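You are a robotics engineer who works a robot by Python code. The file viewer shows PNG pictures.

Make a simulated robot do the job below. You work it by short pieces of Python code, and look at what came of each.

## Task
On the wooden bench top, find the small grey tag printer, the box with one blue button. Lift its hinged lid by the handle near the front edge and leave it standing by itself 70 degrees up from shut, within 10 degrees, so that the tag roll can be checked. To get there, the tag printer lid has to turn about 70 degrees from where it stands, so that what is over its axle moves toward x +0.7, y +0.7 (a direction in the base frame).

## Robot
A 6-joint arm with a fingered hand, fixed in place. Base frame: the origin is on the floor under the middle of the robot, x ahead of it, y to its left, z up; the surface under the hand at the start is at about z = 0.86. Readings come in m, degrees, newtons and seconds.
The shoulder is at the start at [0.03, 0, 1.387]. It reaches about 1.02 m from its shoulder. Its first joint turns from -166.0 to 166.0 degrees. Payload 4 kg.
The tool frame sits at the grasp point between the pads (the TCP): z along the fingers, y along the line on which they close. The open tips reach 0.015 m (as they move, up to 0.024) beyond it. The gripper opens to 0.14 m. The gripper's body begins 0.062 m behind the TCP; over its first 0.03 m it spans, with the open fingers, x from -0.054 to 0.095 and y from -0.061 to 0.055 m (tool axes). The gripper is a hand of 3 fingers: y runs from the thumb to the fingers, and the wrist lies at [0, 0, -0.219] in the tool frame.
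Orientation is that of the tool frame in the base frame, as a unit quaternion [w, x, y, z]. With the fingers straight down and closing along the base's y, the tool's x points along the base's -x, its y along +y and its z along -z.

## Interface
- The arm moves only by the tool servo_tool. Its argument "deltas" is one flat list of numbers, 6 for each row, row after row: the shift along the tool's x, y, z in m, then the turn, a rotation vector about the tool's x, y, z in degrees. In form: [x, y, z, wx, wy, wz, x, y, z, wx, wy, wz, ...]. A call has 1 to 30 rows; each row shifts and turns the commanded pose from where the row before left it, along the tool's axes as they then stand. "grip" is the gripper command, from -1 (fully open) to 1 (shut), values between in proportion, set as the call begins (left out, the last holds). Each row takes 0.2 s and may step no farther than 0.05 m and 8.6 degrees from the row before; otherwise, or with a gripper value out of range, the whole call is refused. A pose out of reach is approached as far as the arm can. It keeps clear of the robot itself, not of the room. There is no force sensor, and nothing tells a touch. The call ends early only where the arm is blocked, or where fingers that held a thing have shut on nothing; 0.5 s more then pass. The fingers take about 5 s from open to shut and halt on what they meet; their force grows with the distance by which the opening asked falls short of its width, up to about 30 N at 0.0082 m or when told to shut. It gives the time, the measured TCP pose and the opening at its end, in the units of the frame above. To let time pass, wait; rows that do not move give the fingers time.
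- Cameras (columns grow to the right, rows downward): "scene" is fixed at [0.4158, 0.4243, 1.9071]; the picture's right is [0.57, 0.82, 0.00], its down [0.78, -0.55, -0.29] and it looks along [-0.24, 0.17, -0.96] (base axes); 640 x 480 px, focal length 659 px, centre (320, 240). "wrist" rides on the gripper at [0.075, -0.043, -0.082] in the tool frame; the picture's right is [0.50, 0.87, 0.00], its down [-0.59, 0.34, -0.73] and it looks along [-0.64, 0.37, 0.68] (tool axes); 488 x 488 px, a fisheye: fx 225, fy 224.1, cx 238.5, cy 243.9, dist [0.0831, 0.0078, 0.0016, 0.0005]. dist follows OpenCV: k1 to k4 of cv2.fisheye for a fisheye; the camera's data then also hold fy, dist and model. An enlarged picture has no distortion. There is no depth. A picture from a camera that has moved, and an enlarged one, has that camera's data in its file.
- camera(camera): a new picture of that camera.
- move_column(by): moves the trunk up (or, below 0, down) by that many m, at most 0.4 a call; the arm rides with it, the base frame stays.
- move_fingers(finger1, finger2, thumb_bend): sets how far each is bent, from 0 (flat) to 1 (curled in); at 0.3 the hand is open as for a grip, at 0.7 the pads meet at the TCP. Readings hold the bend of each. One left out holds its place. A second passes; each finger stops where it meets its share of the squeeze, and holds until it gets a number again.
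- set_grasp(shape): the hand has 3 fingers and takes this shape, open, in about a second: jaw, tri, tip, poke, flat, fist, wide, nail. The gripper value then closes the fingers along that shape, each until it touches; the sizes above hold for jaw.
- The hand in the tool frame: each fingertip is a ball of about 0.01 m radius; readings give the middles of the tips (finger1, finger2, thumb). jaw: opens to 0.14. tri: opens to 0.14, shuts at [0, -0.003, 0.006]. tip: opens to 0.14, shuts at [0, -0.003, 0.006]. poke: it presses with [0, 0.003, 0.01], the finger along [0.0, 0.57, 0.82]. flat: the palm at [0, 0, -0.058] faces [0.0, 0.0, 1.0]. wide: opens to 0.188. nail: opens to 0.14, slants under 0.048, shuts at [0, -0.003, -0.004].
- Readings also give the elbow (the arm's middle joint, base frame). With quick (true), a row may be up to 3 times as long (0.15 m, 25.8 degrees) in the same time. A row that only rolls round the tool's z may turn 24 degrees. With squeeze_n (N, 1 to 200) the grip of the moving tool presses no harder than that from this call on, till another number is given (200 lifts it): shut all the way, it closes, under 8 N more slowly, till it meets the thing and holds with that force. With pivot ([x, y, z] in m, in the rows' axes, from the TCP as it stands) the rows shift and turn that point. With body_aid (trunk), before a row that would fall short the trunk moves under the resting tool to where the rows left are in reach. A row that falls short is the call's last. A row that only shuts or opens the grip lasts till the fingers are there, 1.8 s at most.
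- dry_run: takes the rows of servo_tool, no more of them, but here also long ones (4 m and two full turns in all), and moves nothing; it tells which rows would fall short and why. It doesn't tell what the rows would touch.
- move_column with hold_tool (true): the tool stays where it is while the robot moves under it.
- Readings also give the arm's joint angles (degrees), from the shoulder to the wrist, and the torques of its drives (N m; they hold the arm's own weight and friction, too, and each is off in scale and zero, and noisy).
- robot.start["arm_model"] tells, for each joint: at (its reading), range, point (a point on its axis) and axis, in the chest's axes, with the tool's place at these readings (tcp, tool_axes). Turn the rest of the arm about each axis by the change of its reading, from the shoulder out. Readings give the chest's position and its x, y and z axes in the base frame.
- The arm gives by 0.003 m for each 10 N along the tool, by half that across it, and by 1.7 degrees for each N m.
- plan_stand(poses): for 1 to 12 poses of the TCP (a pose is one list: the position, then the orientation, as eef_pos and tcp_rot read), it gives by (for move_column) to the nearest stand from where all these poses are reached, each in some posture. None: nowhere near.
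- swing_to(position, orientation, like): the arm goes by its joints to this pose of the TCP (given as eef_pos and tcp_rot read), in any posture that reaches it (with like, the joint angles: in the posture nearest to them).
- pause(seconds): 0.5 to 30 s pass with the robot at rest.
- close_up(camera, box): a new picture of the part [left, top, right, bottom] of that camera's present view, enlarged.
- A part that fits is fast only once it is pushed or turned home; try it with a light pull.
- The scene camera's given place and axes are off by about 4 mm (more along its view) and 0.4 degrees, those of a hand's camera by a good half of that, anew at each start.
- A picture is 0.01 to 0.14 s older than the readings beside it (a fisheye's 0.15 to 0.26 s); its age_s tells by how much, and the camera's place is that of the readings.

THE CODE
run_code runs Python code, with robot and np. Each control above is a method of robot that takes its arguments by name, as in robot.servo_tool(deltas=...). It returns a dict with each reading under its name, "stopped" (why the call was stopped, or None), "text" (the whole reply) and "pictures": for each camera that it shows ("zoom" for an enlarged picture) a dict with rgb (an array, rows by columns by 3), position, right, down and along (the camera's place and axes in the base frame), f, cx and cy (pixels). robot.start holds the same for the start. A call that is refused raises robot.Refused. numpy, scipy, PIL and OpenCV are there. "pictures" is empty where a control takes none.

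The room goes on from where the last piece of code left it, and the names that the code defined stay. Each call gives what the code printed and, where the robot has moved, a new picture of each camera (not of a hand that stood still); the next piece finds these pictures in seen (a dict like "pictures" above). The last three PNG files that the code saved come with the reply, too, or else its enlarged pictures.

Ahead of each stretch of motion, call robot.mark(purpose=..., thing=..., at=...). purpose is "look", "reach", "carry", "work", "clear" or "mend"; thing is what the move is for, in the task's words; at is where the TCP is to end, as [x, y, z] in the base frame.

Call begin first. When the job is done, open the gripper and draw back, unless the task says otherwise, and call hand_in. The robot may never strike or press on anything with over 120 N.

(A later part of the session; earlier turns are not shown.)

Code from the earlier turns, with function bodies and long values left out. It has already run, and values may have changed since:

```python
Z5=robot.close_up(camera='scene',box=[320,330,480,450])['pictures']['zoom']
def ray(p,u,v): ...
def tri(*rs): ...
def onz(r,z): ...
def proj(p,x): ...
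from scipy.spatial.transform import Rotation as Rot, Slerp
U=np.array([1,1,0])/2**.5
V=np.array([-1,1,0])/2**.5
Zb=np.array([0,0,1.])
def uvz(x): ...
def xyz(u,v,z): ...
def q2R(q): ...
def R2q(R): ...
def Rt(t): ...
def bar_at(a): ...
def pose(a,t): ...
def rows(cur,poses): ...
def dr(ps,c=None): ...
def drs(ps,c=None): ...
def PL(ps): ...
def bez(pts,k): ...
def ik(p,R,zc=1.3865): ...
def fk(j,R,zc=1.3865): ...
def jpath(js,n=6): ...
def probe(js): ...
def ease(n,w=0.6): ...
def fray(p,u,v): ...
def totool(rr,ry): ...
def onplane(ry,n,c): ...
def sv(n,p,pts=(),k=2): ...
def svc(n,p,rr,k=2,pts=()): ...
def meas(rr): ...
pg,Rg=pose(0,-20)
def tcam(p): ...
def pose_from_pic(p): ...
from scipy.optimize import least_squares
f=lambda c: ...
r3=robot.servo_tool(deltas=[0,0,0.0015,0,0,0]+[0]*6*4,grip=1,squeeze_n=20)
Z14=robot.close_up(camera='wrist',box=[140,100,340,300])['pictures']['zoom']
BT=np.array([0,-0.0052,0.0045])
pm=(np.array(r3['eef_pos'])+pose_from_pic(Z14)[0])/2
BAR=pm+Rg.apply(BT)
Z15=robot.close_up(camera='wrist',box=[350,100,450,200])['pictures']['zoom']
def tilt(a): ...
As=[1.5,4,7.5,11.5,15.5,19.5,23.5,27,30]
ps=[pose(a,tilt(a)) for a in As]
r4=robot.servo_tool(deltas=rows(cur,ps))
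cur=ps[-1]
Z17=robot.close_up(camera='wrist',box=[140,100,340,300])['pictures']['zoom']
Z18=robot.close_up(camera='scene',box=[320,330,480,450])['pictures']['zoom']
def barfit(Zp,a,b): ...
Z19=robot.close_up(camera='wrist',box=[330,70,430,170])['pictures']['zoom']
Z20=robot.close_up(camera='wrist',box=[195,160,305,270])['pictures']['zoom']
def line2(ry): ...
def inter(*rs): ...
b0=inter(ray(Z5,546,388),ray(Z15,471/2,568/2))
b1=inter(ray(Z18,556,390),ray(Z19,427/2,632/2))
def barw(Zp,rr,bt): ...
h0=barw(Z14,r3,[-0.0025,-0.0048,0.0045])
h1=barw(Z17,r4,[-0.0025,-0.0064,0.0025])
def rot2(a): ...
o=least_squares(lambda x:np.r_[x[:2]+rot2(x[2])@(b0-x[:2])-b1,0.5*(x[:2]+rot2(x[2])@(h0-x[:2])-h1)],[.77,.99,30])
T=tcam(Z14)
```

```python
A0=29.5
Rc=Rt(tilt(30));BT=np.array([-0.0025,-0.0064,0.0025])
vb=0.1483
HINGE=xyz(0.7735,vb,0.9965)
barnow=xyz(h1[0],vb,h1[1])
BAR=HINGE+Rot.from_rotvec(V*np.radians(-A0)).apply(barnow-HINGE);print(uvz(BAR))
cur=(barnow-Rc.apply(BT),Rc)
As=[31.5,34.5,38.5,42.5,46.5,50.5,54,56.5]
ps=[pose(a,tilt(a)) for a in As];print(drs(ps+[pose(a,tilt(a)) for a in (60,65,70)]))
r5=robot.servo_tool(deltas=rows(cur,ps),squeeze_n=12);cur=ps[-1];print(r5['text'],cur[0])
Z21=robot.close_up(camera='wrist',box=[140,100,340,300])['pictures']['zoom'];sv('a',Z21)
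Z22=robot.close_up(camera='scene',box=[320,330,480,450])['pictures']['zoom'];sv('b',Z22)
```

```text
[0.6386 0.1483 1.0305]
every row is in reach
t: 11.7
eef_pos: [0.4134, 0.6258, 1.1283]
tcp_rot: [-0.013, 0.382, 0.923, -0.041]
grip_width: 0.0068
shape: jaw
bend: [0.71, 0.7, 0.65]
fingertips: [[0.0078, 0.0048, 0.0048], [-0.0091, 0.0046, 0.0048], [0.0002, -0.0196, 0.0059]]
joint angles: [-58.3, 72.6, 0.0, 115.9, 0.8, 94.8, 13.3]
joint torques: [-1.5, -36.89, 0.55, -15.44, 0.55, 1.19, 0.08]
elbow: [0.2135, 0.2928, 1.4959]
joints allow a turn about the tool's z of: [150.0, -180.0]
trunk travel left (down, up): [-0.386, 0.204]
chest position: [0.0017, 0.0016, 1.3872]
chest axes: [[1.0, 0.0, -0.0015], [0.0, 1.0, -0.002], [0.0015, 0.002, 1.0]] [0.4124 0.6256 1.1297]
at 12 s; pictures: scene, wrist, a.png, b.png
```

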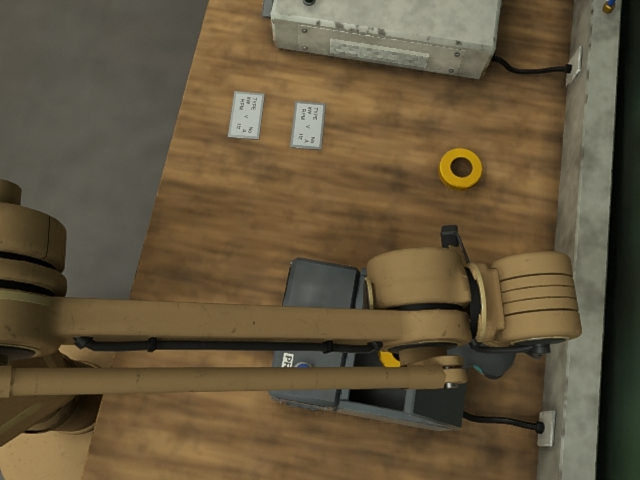

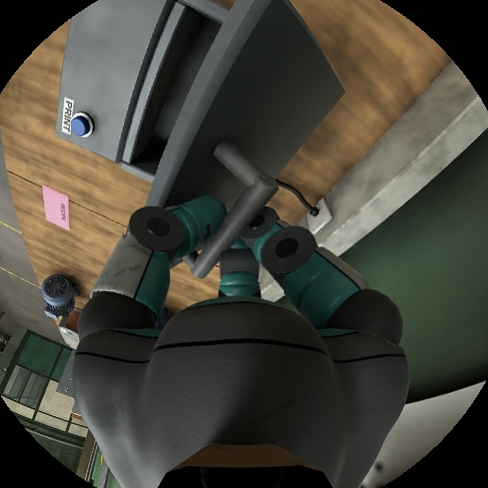

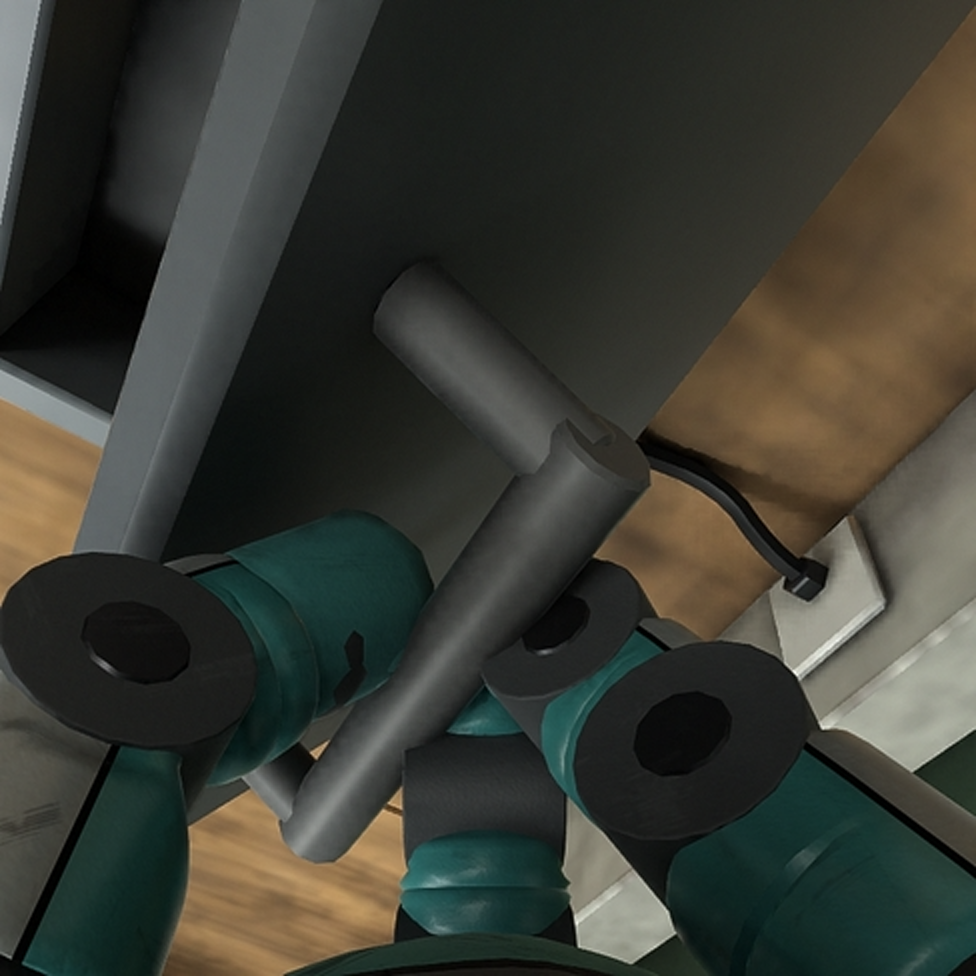

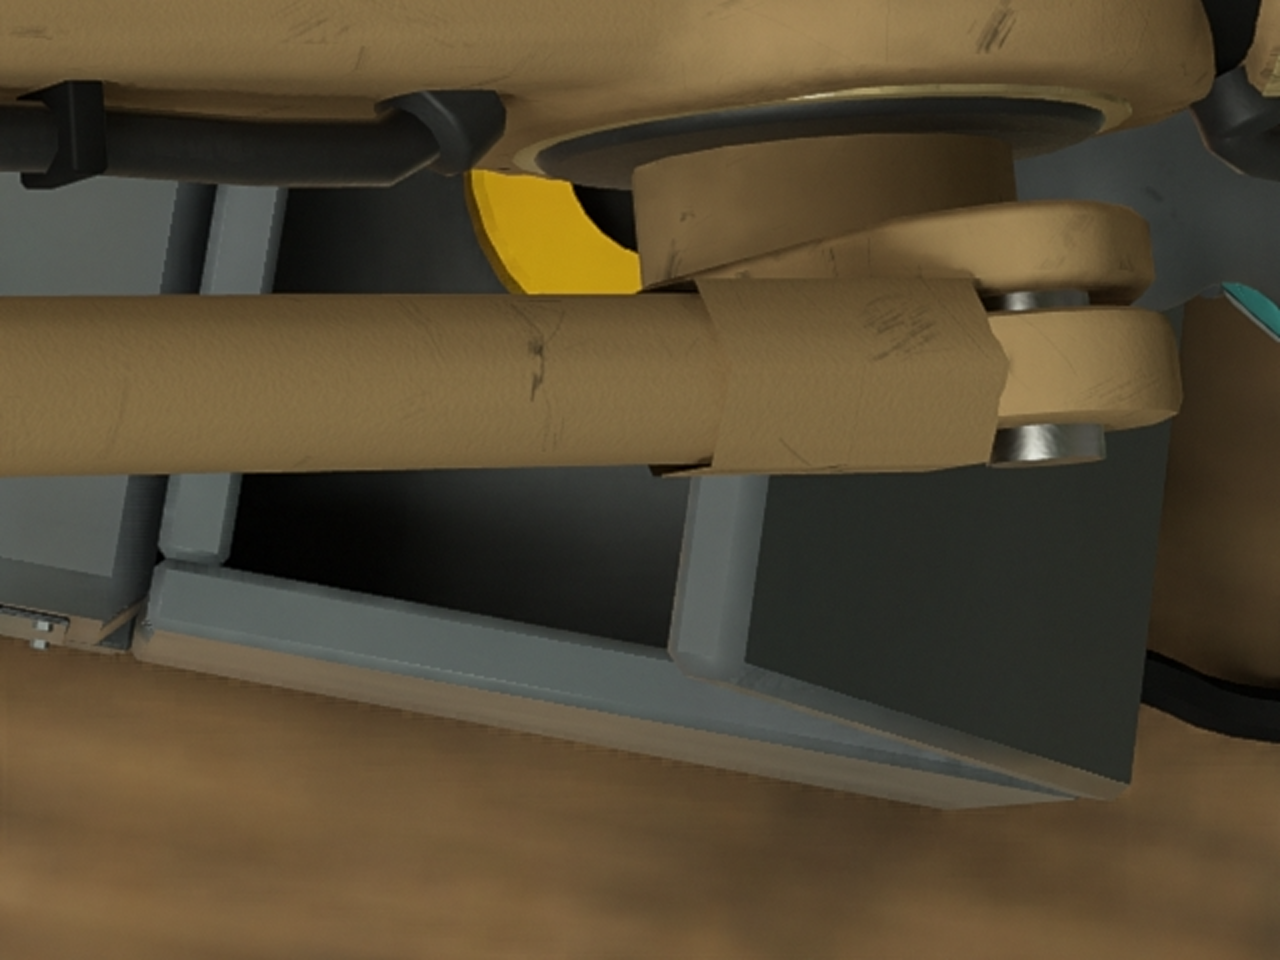

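```python
bt2,e=barfit(Z21,[604,455],[312,836]);print(bt2,e)
h2=barw(Z21,r5,bt2)
Z23=robot.close_up(camera='wrist',box=[295,40,395,140])['pictures']['zoom'];sv('a',Z23)
for n,Zp,px in (('f2',Z22,(745,663)),('b2',Z22,(1131,784))):
    print(n,uvz(onplane(ray(Zp,px[0]/2,px[1]/2),V,0.0542)))
b2=inter(ray(Z22,1131/2,784/2),fray(seen['wrist'],345,92));print(b2)
d=h2-b2;print(np.linalg.norm(d),np.degrees(np.arctan2(d[1],-d[0]))-12.03)
print(onplane(ray(tcam(Z21),412/2,302/2),[1,0,0],bt2[0]+0.0342)-bt2)
# scene-only fit of hinge and angles
F0=onz(ray(Z5,85,304),1.002);B0=onz(ray(Z5,546,388),1.002);print(uvz(F0),uvz(B0))
obs=[(Z18,(344,611),(1112,780)),(Z22,(745,663),(1131,784))]
def lidpt(X,hu,hz,a): H=xyz(hu,0,hz);return H+Rot.from_rotvec(V*np.radians(a)).apply(X-H)
def res(x):
    o=[]
    for i,(Zp,f,b) in enumerate(obs):
        o+=list(proj(Zp,lidpt(F0,x[0],x[1],x[2+i]))*2-f)+list(proj(Zp,lidpt(B0,x[0],x[1],x[2+i]))*2-b)
    return o
o=least_squares(res,[.772,.995,30,56],x_scale=[.001,.001,1,1]);print(o.x,o.fun)
for h in (h0,h1,h2): d=h-o.x[:2];print(np.linalg.norm(d),np.degrees(np.arctan2(d[1],-d[0])))
```

```text
[-0.0027 -0.0061  0.0025] [-0.3738 -0.285   0.5665  0.4319]
[0.7299 0.1478 1.128 ] [0.7286 0.1475 1.1263]
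f2 [0.6933 0.0542 1.1304]
b2 [0.7752 0.0542 1.0013]
[0.7741 1.0066]
0.12865103222374644 57.54295223624666
[ 0.0342 -0.0209  0.021 ]
[0.6142 0.0542 1.002 ] [0.7686 0.0543 1.002 ]
[ 0.7718  0.9962 30.2557 57.9252] [-0.0786  0.0847  1.1464 -0.4273  0.1494 -0.8952 -0.3627 -0.9536]
0.1383075652346084 14.176500620113748
0.1380522942821011 44.210178797683845
0.13767568712621933 71.98122992175254
at 12 s; pictures: a.png
```

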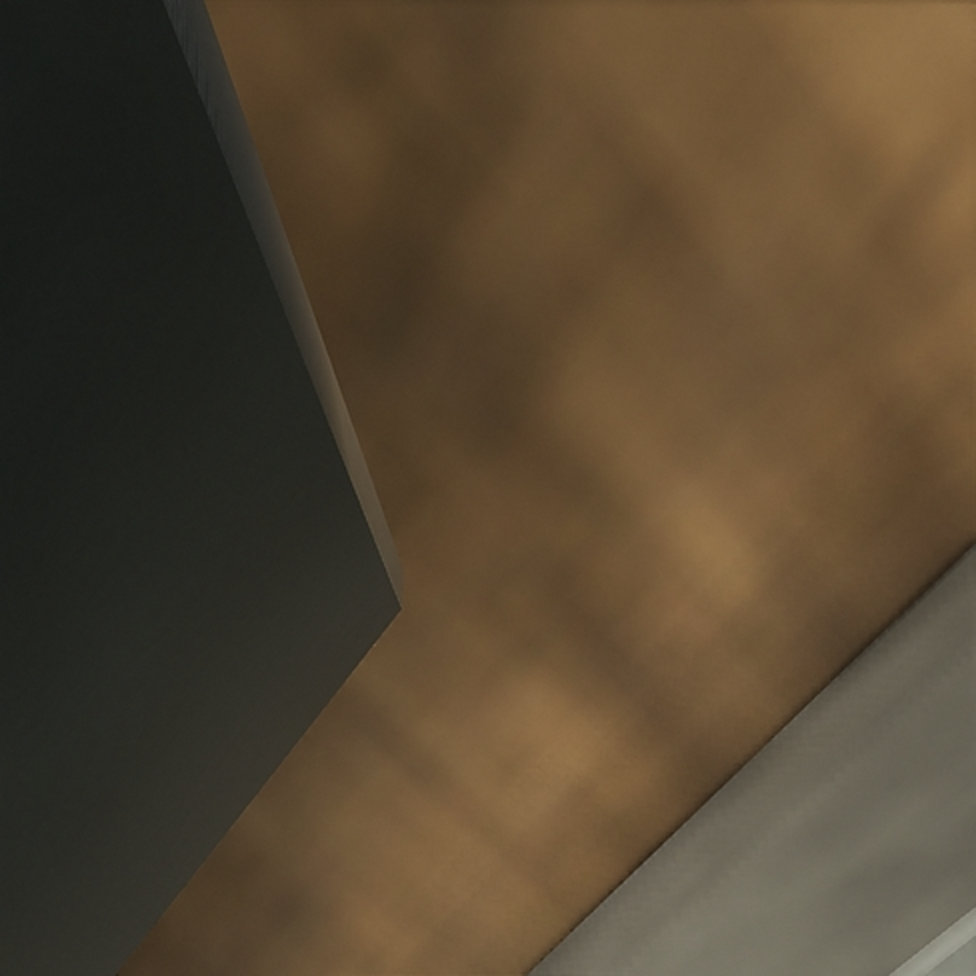

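```python
A0=57.9;HU,HZ=o.x[:2]
Rc=cur[1];BT=bt2;vb=0.1477
HINGE=xyz(HU,vb,HZ);barnow=xyz(h2[0],vb,h2[1])
BAR=HINGE+Rot.from_rotvec(V*np.radians(-A0)).apply(barnow-HINGE)
cur=(barnow-Rc.apply(BT),Rc);t5=tilt(56.5)
ps=[]
for k in ease(5):
    a=A0+(69.8-A0)*k;p,R=pose(a,t5+(6.8-t5)*k);rad=bar_at(a)-HINGE
    ps.append((p-0.002*k*rad/np.linalg.norm(rad),R))
t=drs(ps);print(t,ik(*ps[-1]))
if t.startswith('every'):
    r6=robot.servo_tool(deltas=rows(cur,ps));cur=ps[-1];print(r6['text'],cur[0])
    Z24=robot.close_up(camera='wrist',box=[120,100,320,300])['pictures']['zoom'];sv('a',Z24)
    Z25=robot.close_up(camera='scene',box=[320,330,480,450])['pictures']['zoom'];sv('b',Z25)
```

```text
every row is in reach [-57.5902  82.9044 103.969 ]
t: 12.9
eef_pos: [0.4312, 0.6442, 1.1344]
tcp_rot: [-0.022, 0.383, 0.922, -0.057]
grip_width: 0.0066
shape: jaw
bend: [0.71, 0.7, 0.65]
fingertips: [[0.0078, 0.0048, 0.0048], [-0.0091, 0.0046, 0.0048], [0.0, -0.0204, 0.0053]]
joint angles: [-57.7, 81.6, 0.0, 104.9, 1.4, 97.0, 12.8]
joint torques: [0.52, -33.23, 0.47, -14.11, 0.1, -0.27, 0.02]
elbow: [0.2238, 0.303, 1.4407]
joints allow a turn about the tool's z of: [160.0, -180.0]
trunk travel left (down, up): [-0.386, 0.204]
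chest position: [0.0001, 0.0017, 1.3872]
chest axes: [[1.0, 0.0002, -0.0005], [-0.0002, 1.0, -0.0009], [0.0005, 0.0009, 1.0]] [0.4336 0.6463 1.1329]
at 13 s; pictures: scene, wrist, a.png, b.png
```

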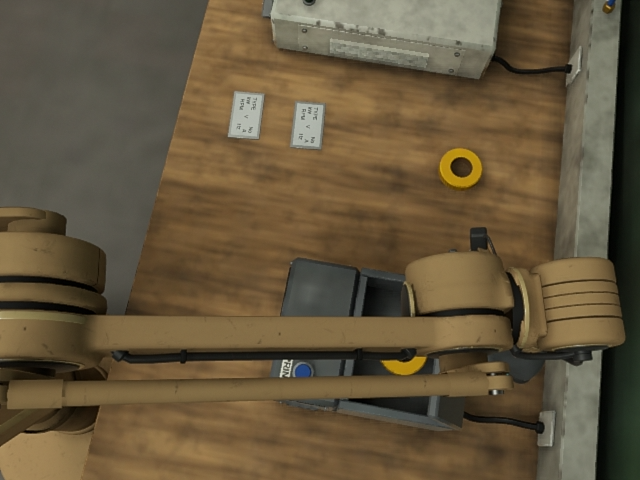

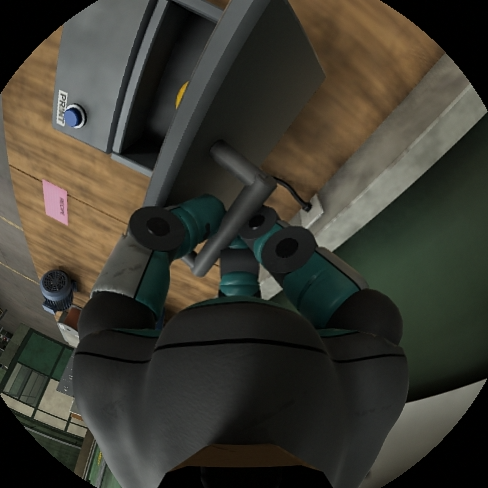

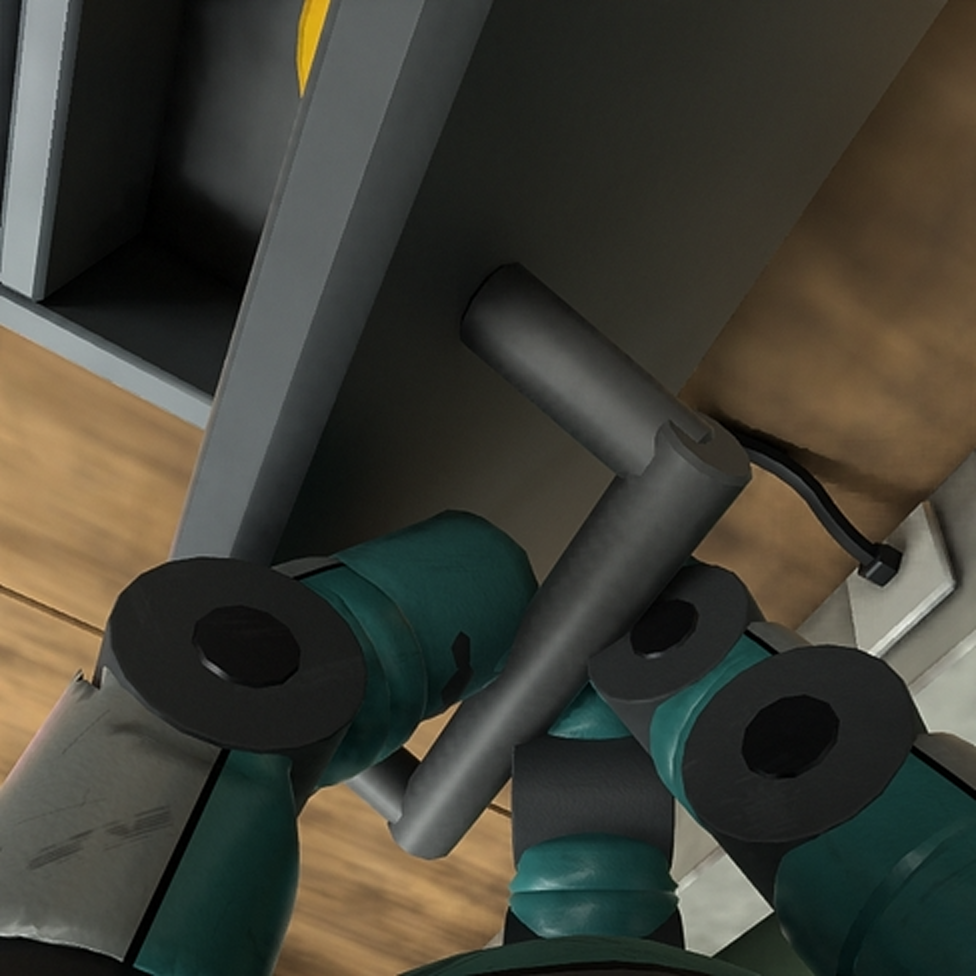

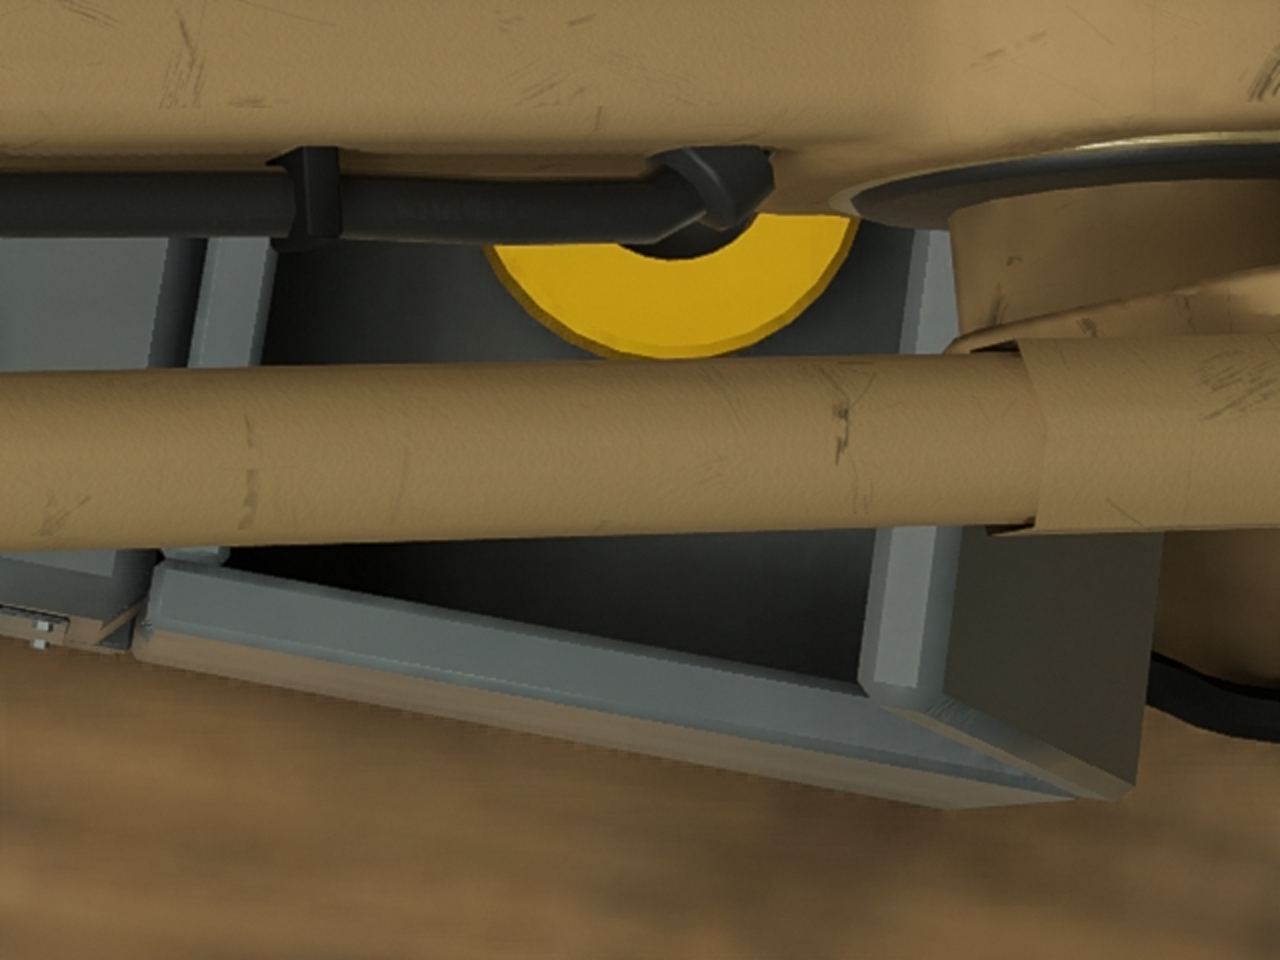

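```python
def ang(Zp,f):
    o=least_squares(lambda x:proj(Zp,lidpt(F0,HU,HZ,x[0]))*2-f,[68.]);return o.x[0],o.fun
a6,e=ang(Z25,(944,694));print(a6,e)
if abs(a6-70)<3:
    m=meas(r6);dirw=m[1].apply([0,-np.sin(np.radians(30)),-np.cos(np.radians(30))])
    pend=m[0]+dirw*0.05-U*0.08+Zb*0.08
    robot.mark(purpose='clear',thing='tag printer lid handle',at=[float(x) for x in pend])
    r7=robot.move_fingers(finger1=0.48,finger2=0.48);print(r7['bend'],r7['fingertips'],r7['eef_pos'])
    Z26=robot.close_up(camera='scene',box=[320,330,480,450])['pictures']['zoom'];sv('b',Z26)
    Z27=robot.close_up(camera='wrist',box=[120,100,320,300])['pictures']['zoom'];sv('a',Z27)
```

```text
68.48773075833671 [ 0.1893 -1.1791]
[0.61, 0.62, 0.66] [[0.0144, 0.0079, 0.0082], [-0.0152, 0.0089, 0.0075], [-0.0006, -0.0215, 0.0066]] [0.4305, 0.6438, 1.1337]
at 14 s; pictures: scene, wrist, b.png, a.png
```

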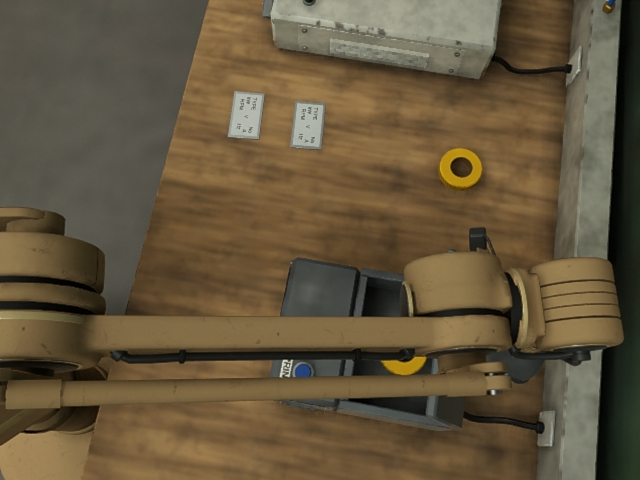

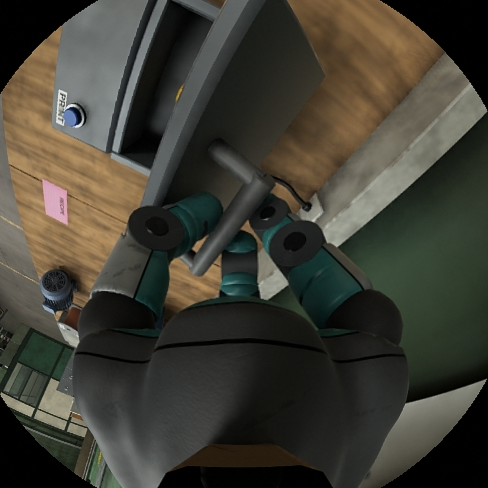

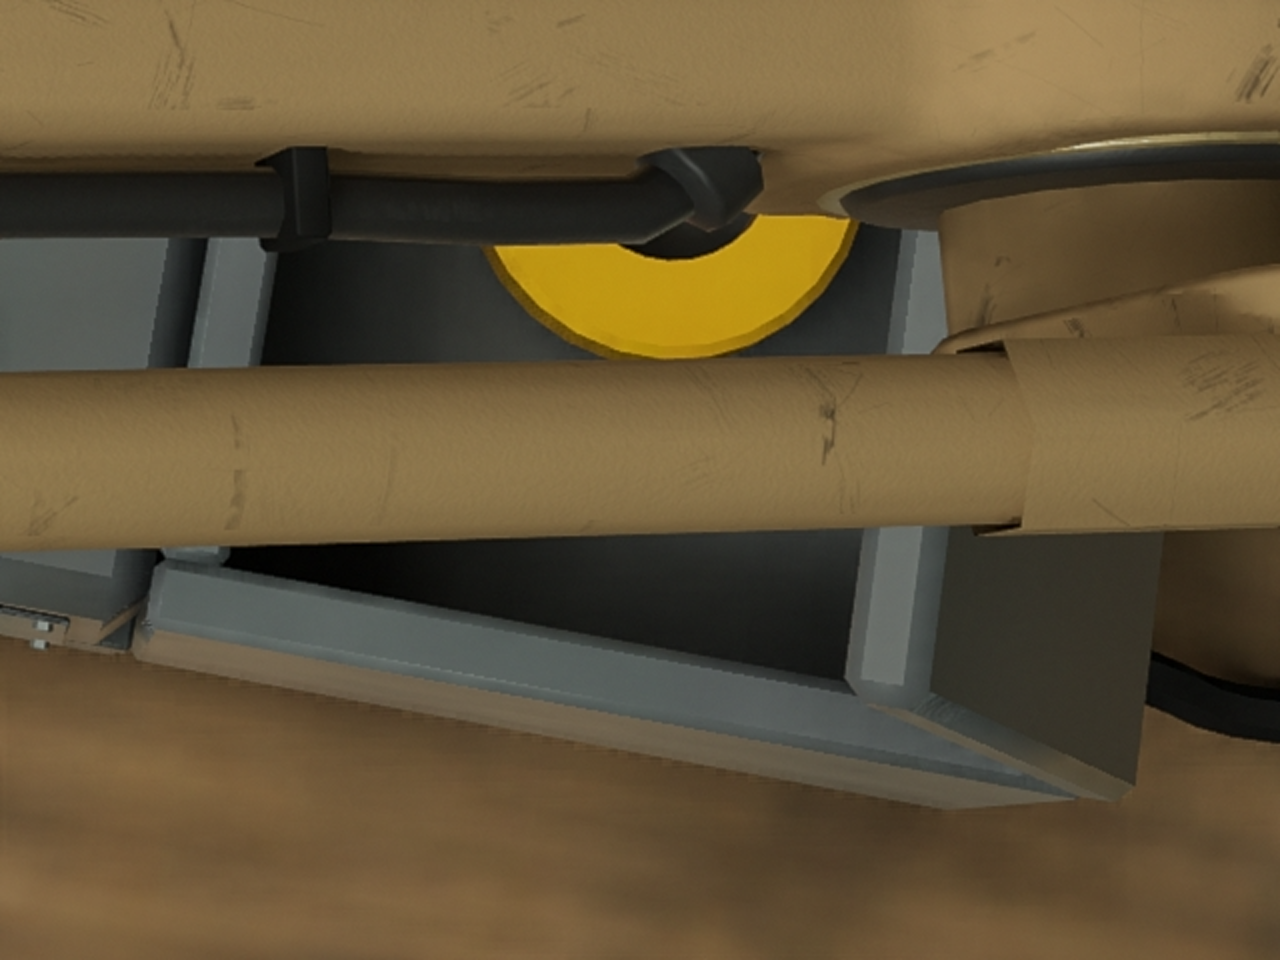

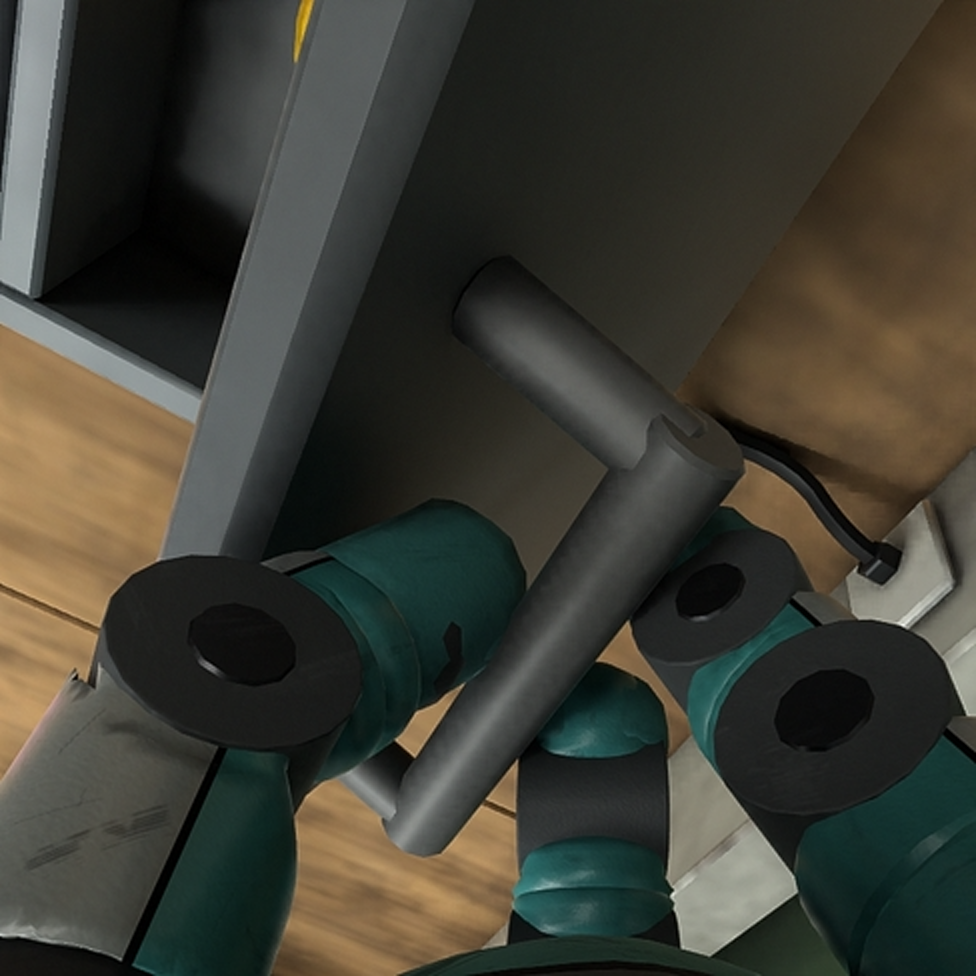

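```python
print(r7['text'])
r8=robot.pause(seconds=1.2);print(r8['bend'],r8['fingertips'],r8['eef_pos'])
Z26=robot.close_up(camera='scene',box=[320,330,480,450])['pictures']['zoom'];sv('b',Z26)
```

```text
t: 14.2
eef_pos: [0.4305, 0.6438, 1.1337]
tcp_rot: [-0.021, 0.383, 0.922, -0.057]
grip_width: 0.0177
shape: fingers
bend: [0.61, 0.62, 0.66]
fingertips: [[0.0144, 0.0079, 0.0082], [-0.0152, 0.0089, 0.0075], [-0.0006, -0.0215, 0.0066]]
joint angles: [-57.7, 81.4, 0.0, 105.3, 1.3, 96.8, 12.9]
joint torques: [0.37, -30.23, 0.42, -10.6, 0.04, -0.19, 0.0]
elbow: [0.222, 0.3061, 1.4407]
trunk travel left (down, up): [-0.386, 0.204]
chest position: [0.0, 0.0007, 1.3865]
chest axes: [[1.0, 0.0, 0.0], [0.0, 1.0, -0.0001], [0.0, 0.0001, 1.0]]
[0.6, 0.55, 0.66] [[0.0144, 0.0079, 0.0082], [-0.0243, 0.0143, 0.0111], [-0.0006, -0.0215, 0.0066]] [0.4305, 0.6438, 1.1337]
at 15 s; pictures: scene, wrist, b.png
```

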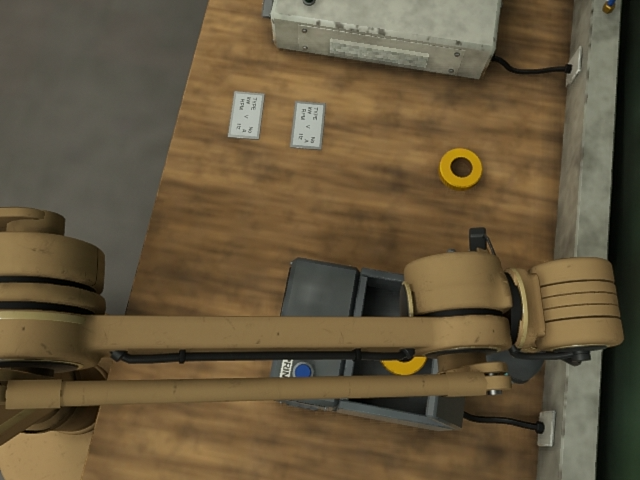

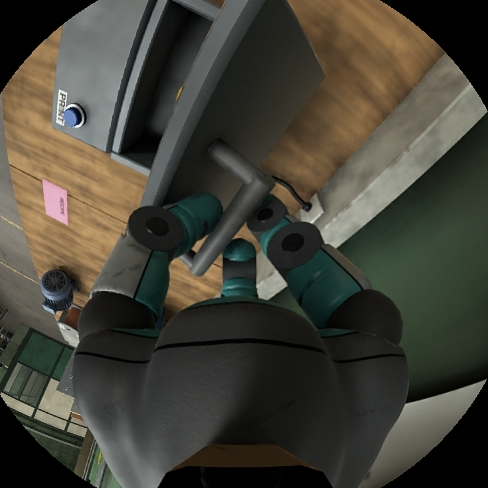

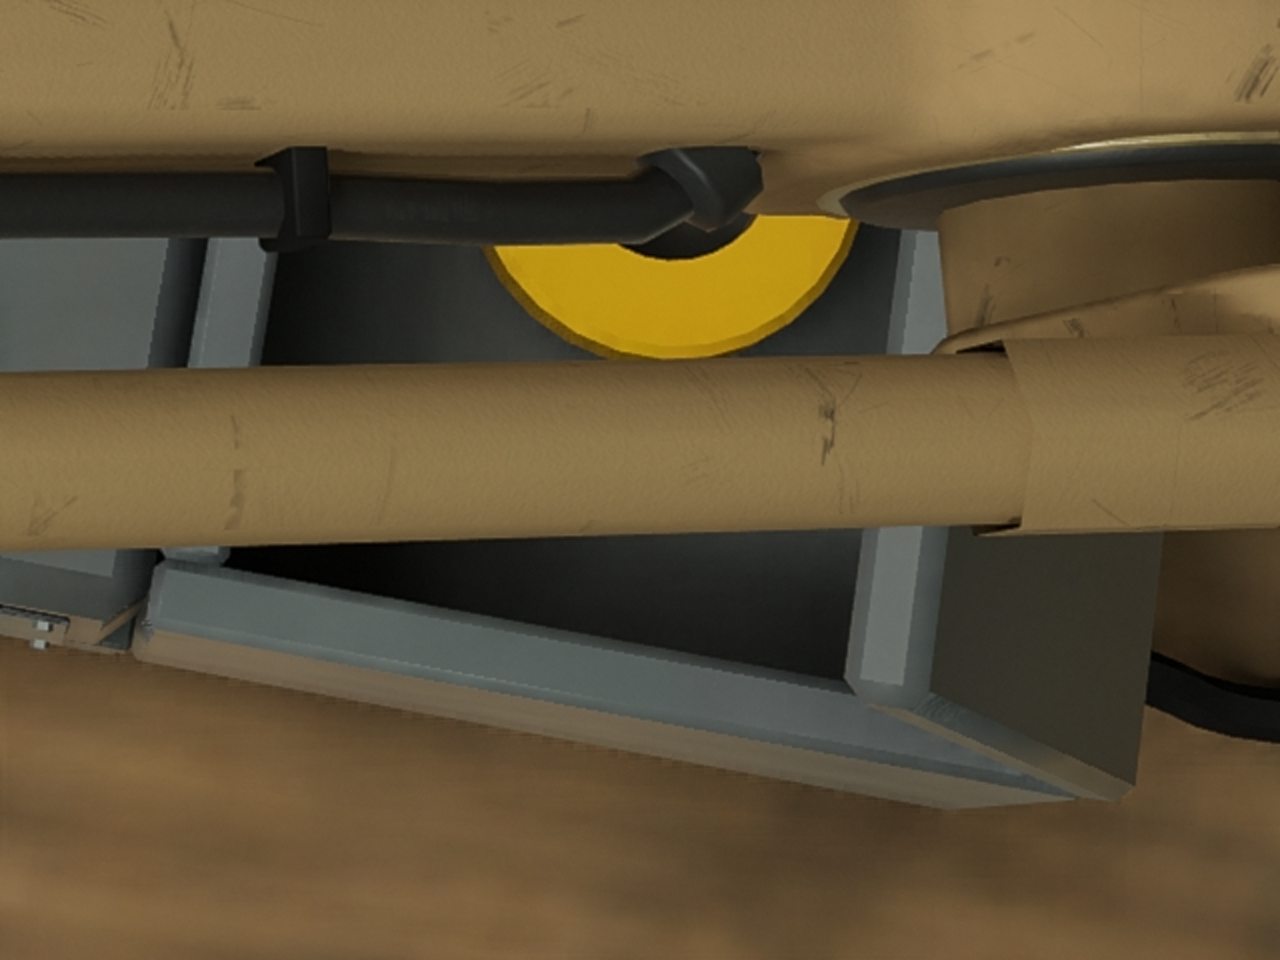

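```python
r9=robot.move_fingers(finger1=0.42,finger2=0.42);print(r9['t'],r9['bend'],r9['fingertips'],r9['eef_pos'])
Z27=robot.close_up(camera='wrist',box=[120,100,320,300])['pictures']['zoom'];sv('a',Z27)
```

```text
16.7 [0.6, 0.51, 0.66] [[0.0152, 0.0093, 0.0094], [-0.034, 0.0199, 0.0115], [-0.0006, -0.0215, 0.0066]] [0.4305, 0.6438, 1.1336]
at 17 s; pictures: scene, wrist, a.png
```

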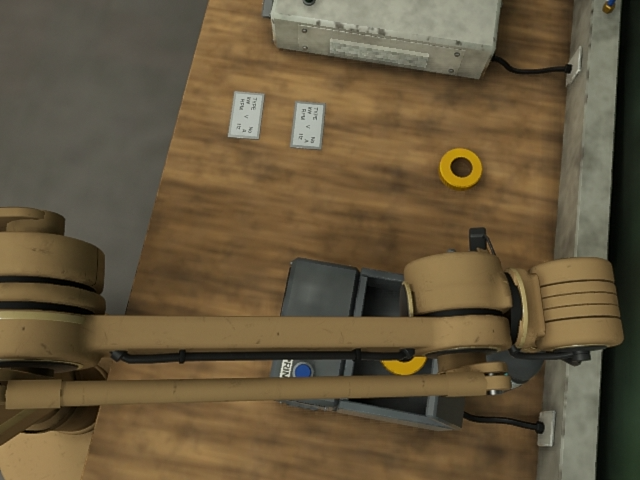

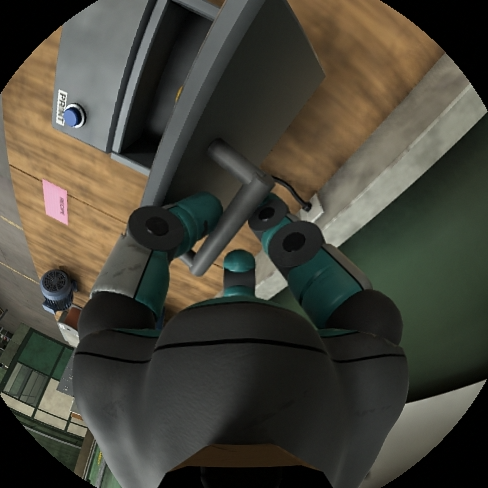

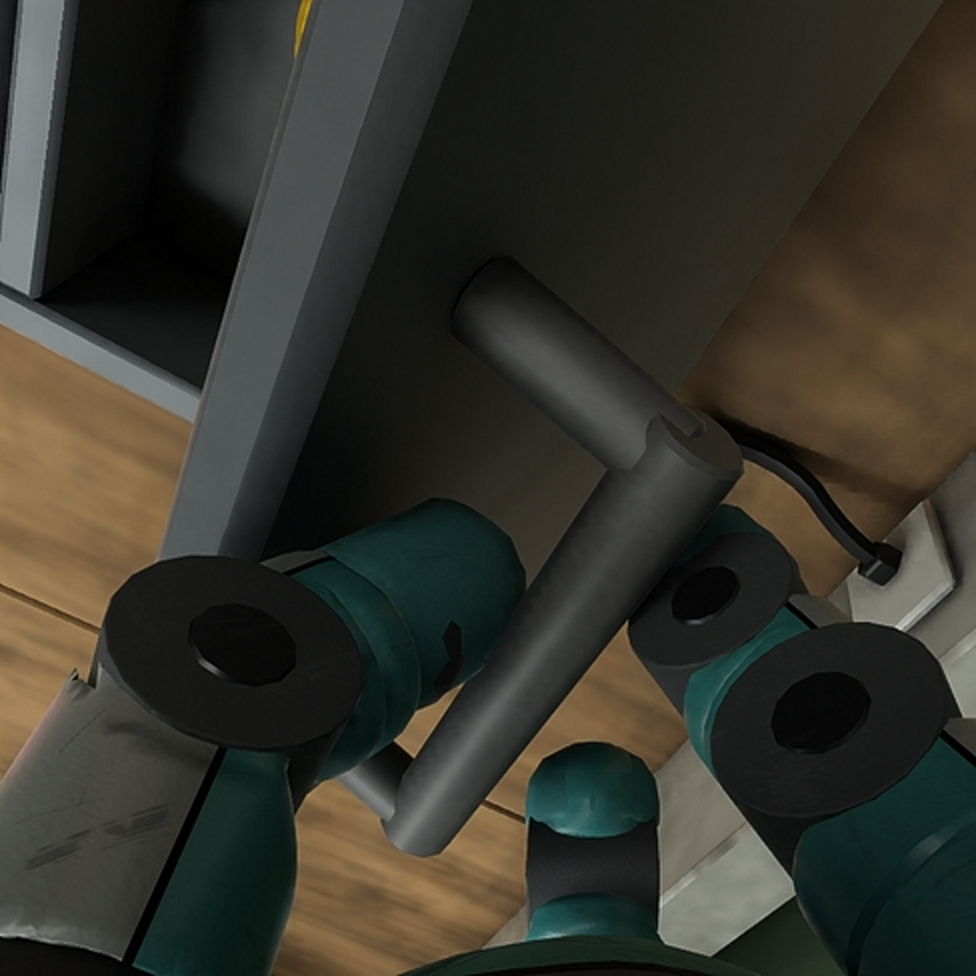

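```python
m=meas(r9);back=m[1].apply([0,0,-1])
pend=m[0]-U*0.09+Zb*0.13
sl3=Slerp([0,1],Rot.concatenate([m[1],Rt(0)]))
ps=[(bez([m[0],m[0]+back*0.03+Zb*0.02,m[0]+Zb*0.115,pend],k),sl3(min(1,k))) for k in ease(14,0.75)]
rw=rows(m,ps);print(np.reshape(rw,(-1,6))[:,:3].round(4).T)
t=drs(ps,m);print(t)
if t.startswith('every'):
    robot.mark(purpose='clear',thing='tag printer lid handle',at=[float(x) for x in pend])
    r10=robot.servo_tool(deltas=rw,grip=-1,squeeze_n=20);print(r10['text'])
    Z28=robot.close_up(camera='scene',box=[320,330,480,450])['pictures']['zoom'];sv('b',Z28)
```

```text
[[-0.     -0.     -0.     -0.     -0.0001 -0.0001 -0.0001 -0.0001 -0.
  -0.     -0.     -0.     -0.     -0.    ]
 [-0.0002 -0.0005 -0.0009 -0.0017 -0.0028 -0.0045 -0.0066 -0.0091 -0.0115
  -0.0135 -0.0145 -0.0141 -0.0118 -0.0076]
 [-0.0043 -0.0074 -0.0101 -0.0123 -0.0138 -0.0145 -0.0143 -0.0132 -0.0114
  -0.0092 -0.0069 -0.0047 -0.0028 -0.0014]]
every row is in reach
t: 20.0
eef_pos: [0.3677, 0.5795, 1.2634]
tcp_rot: [-0.002, 0.385, 0.923, 0.002]
grip_width: 0.1386
shape: jaw
bend: [0.3, 0.3, 0.29]
fingertips: [[0.068, 0.0402, 0.0041], [-0.0703, 0.0401, 0.0047], [0.0, -0.0806, 0.0041]]
joint angles: [-59.7, 47.6, 0.0, 116.4, 0.1, 89.8, 14.8]
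joint torques: [0.52, -24.68, 0.38, -10.57, 0.03, 0.01, -0.02]
elbow: [0.1649, 0.2318, 1.6308]
joints allow a turn about the tool's z of: [150.0, -180.0]
trunk travel left (down, up): [-0.386, 0.204]
chest position: [0.0003, 0.0011, 1.3865]
chest axes: [[1.0, 0.0, -0.0003], [0.0, 1.0, -0.0004], [0.0003, 0.0004, 1.0]]
at 20 s; pictures: scene, wrist, b.png
```

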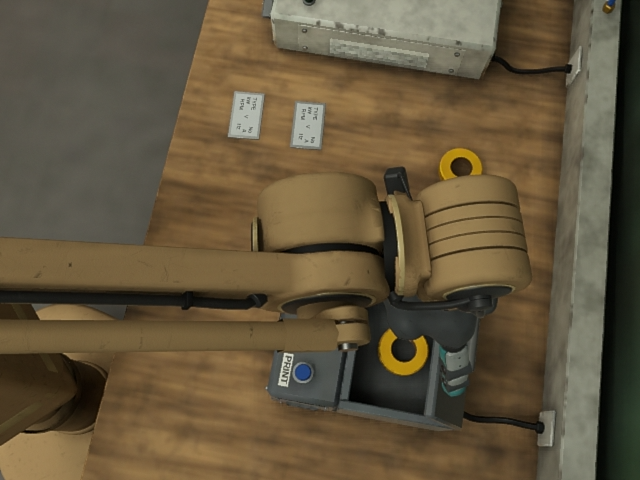

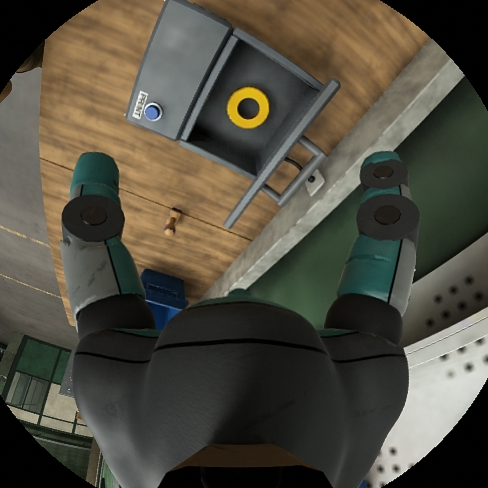

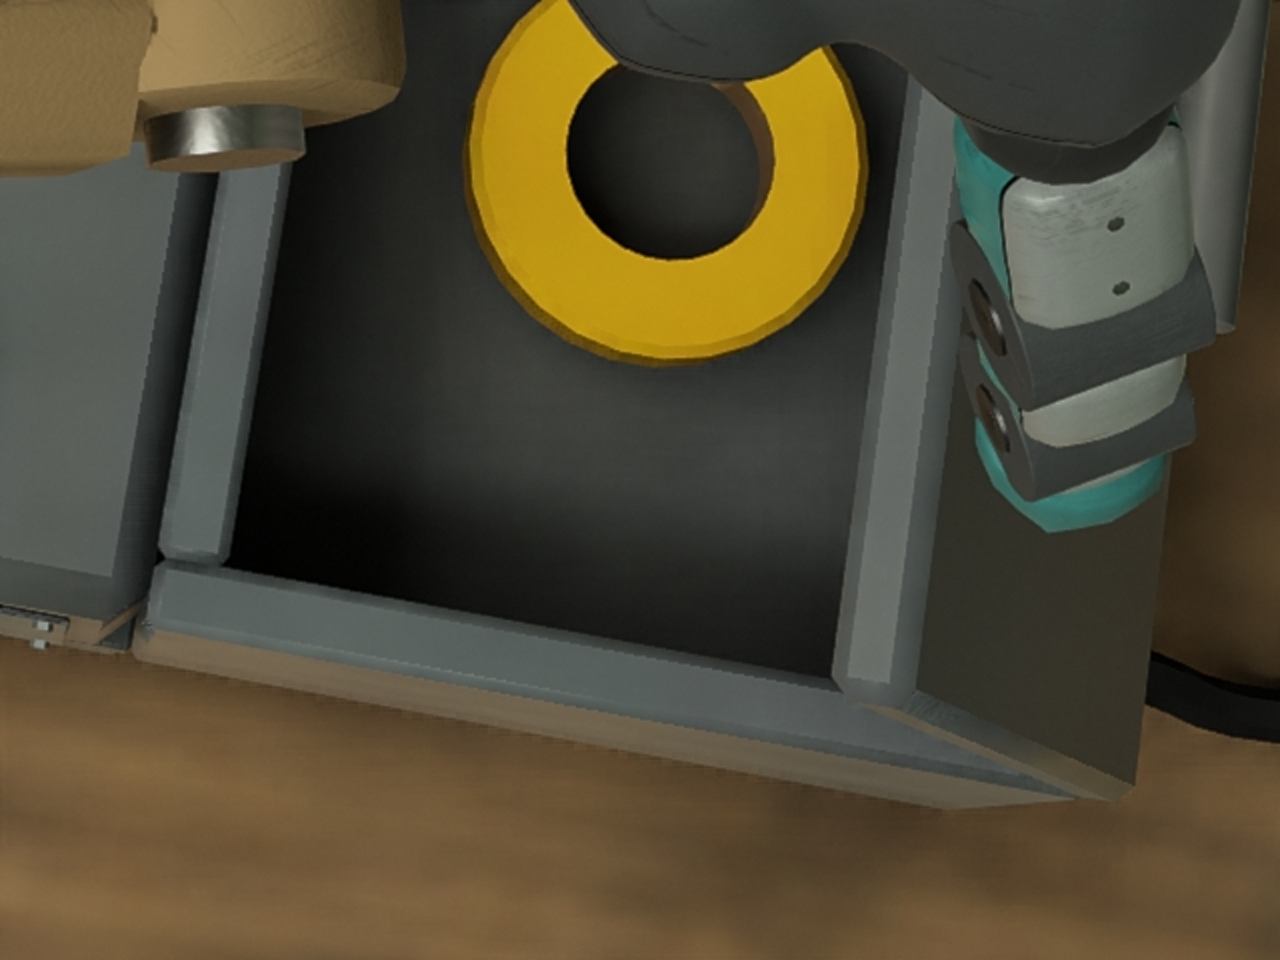

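```python
print(ang(Z28,(917,690)))
robot.pause(seconds=3)
Z29=robot.close_up(camera='scene',box=[320,330,480,450])['pictures']['zoom']
def edge(Zp):
    g=Zp['rgb'].astype(float).mean(2)[296:304,400:450].mean(0);d=np.diff(g);i=d.argmax();w=d[i-2:i+3];return 400+i+(w@np.arange(-2,3))/w.sum()
print(edge(Z28),edge(Z29))
sv('b',Z29,[lidpt(F0,HU,HZ,a) for a in (60,70,80)])
Z30=robot.close_up(camera='wrist',box=[110,0,350,240])['pictures']['zoom'];sv('a',Z30)
```

```text
(np.float64(67.10634164890979), array([ 0.2359, -1.4845]))
419.39536807278745 419.36485355648534
at 23 s; pictures: scene, wrist, b.png, a.png
```

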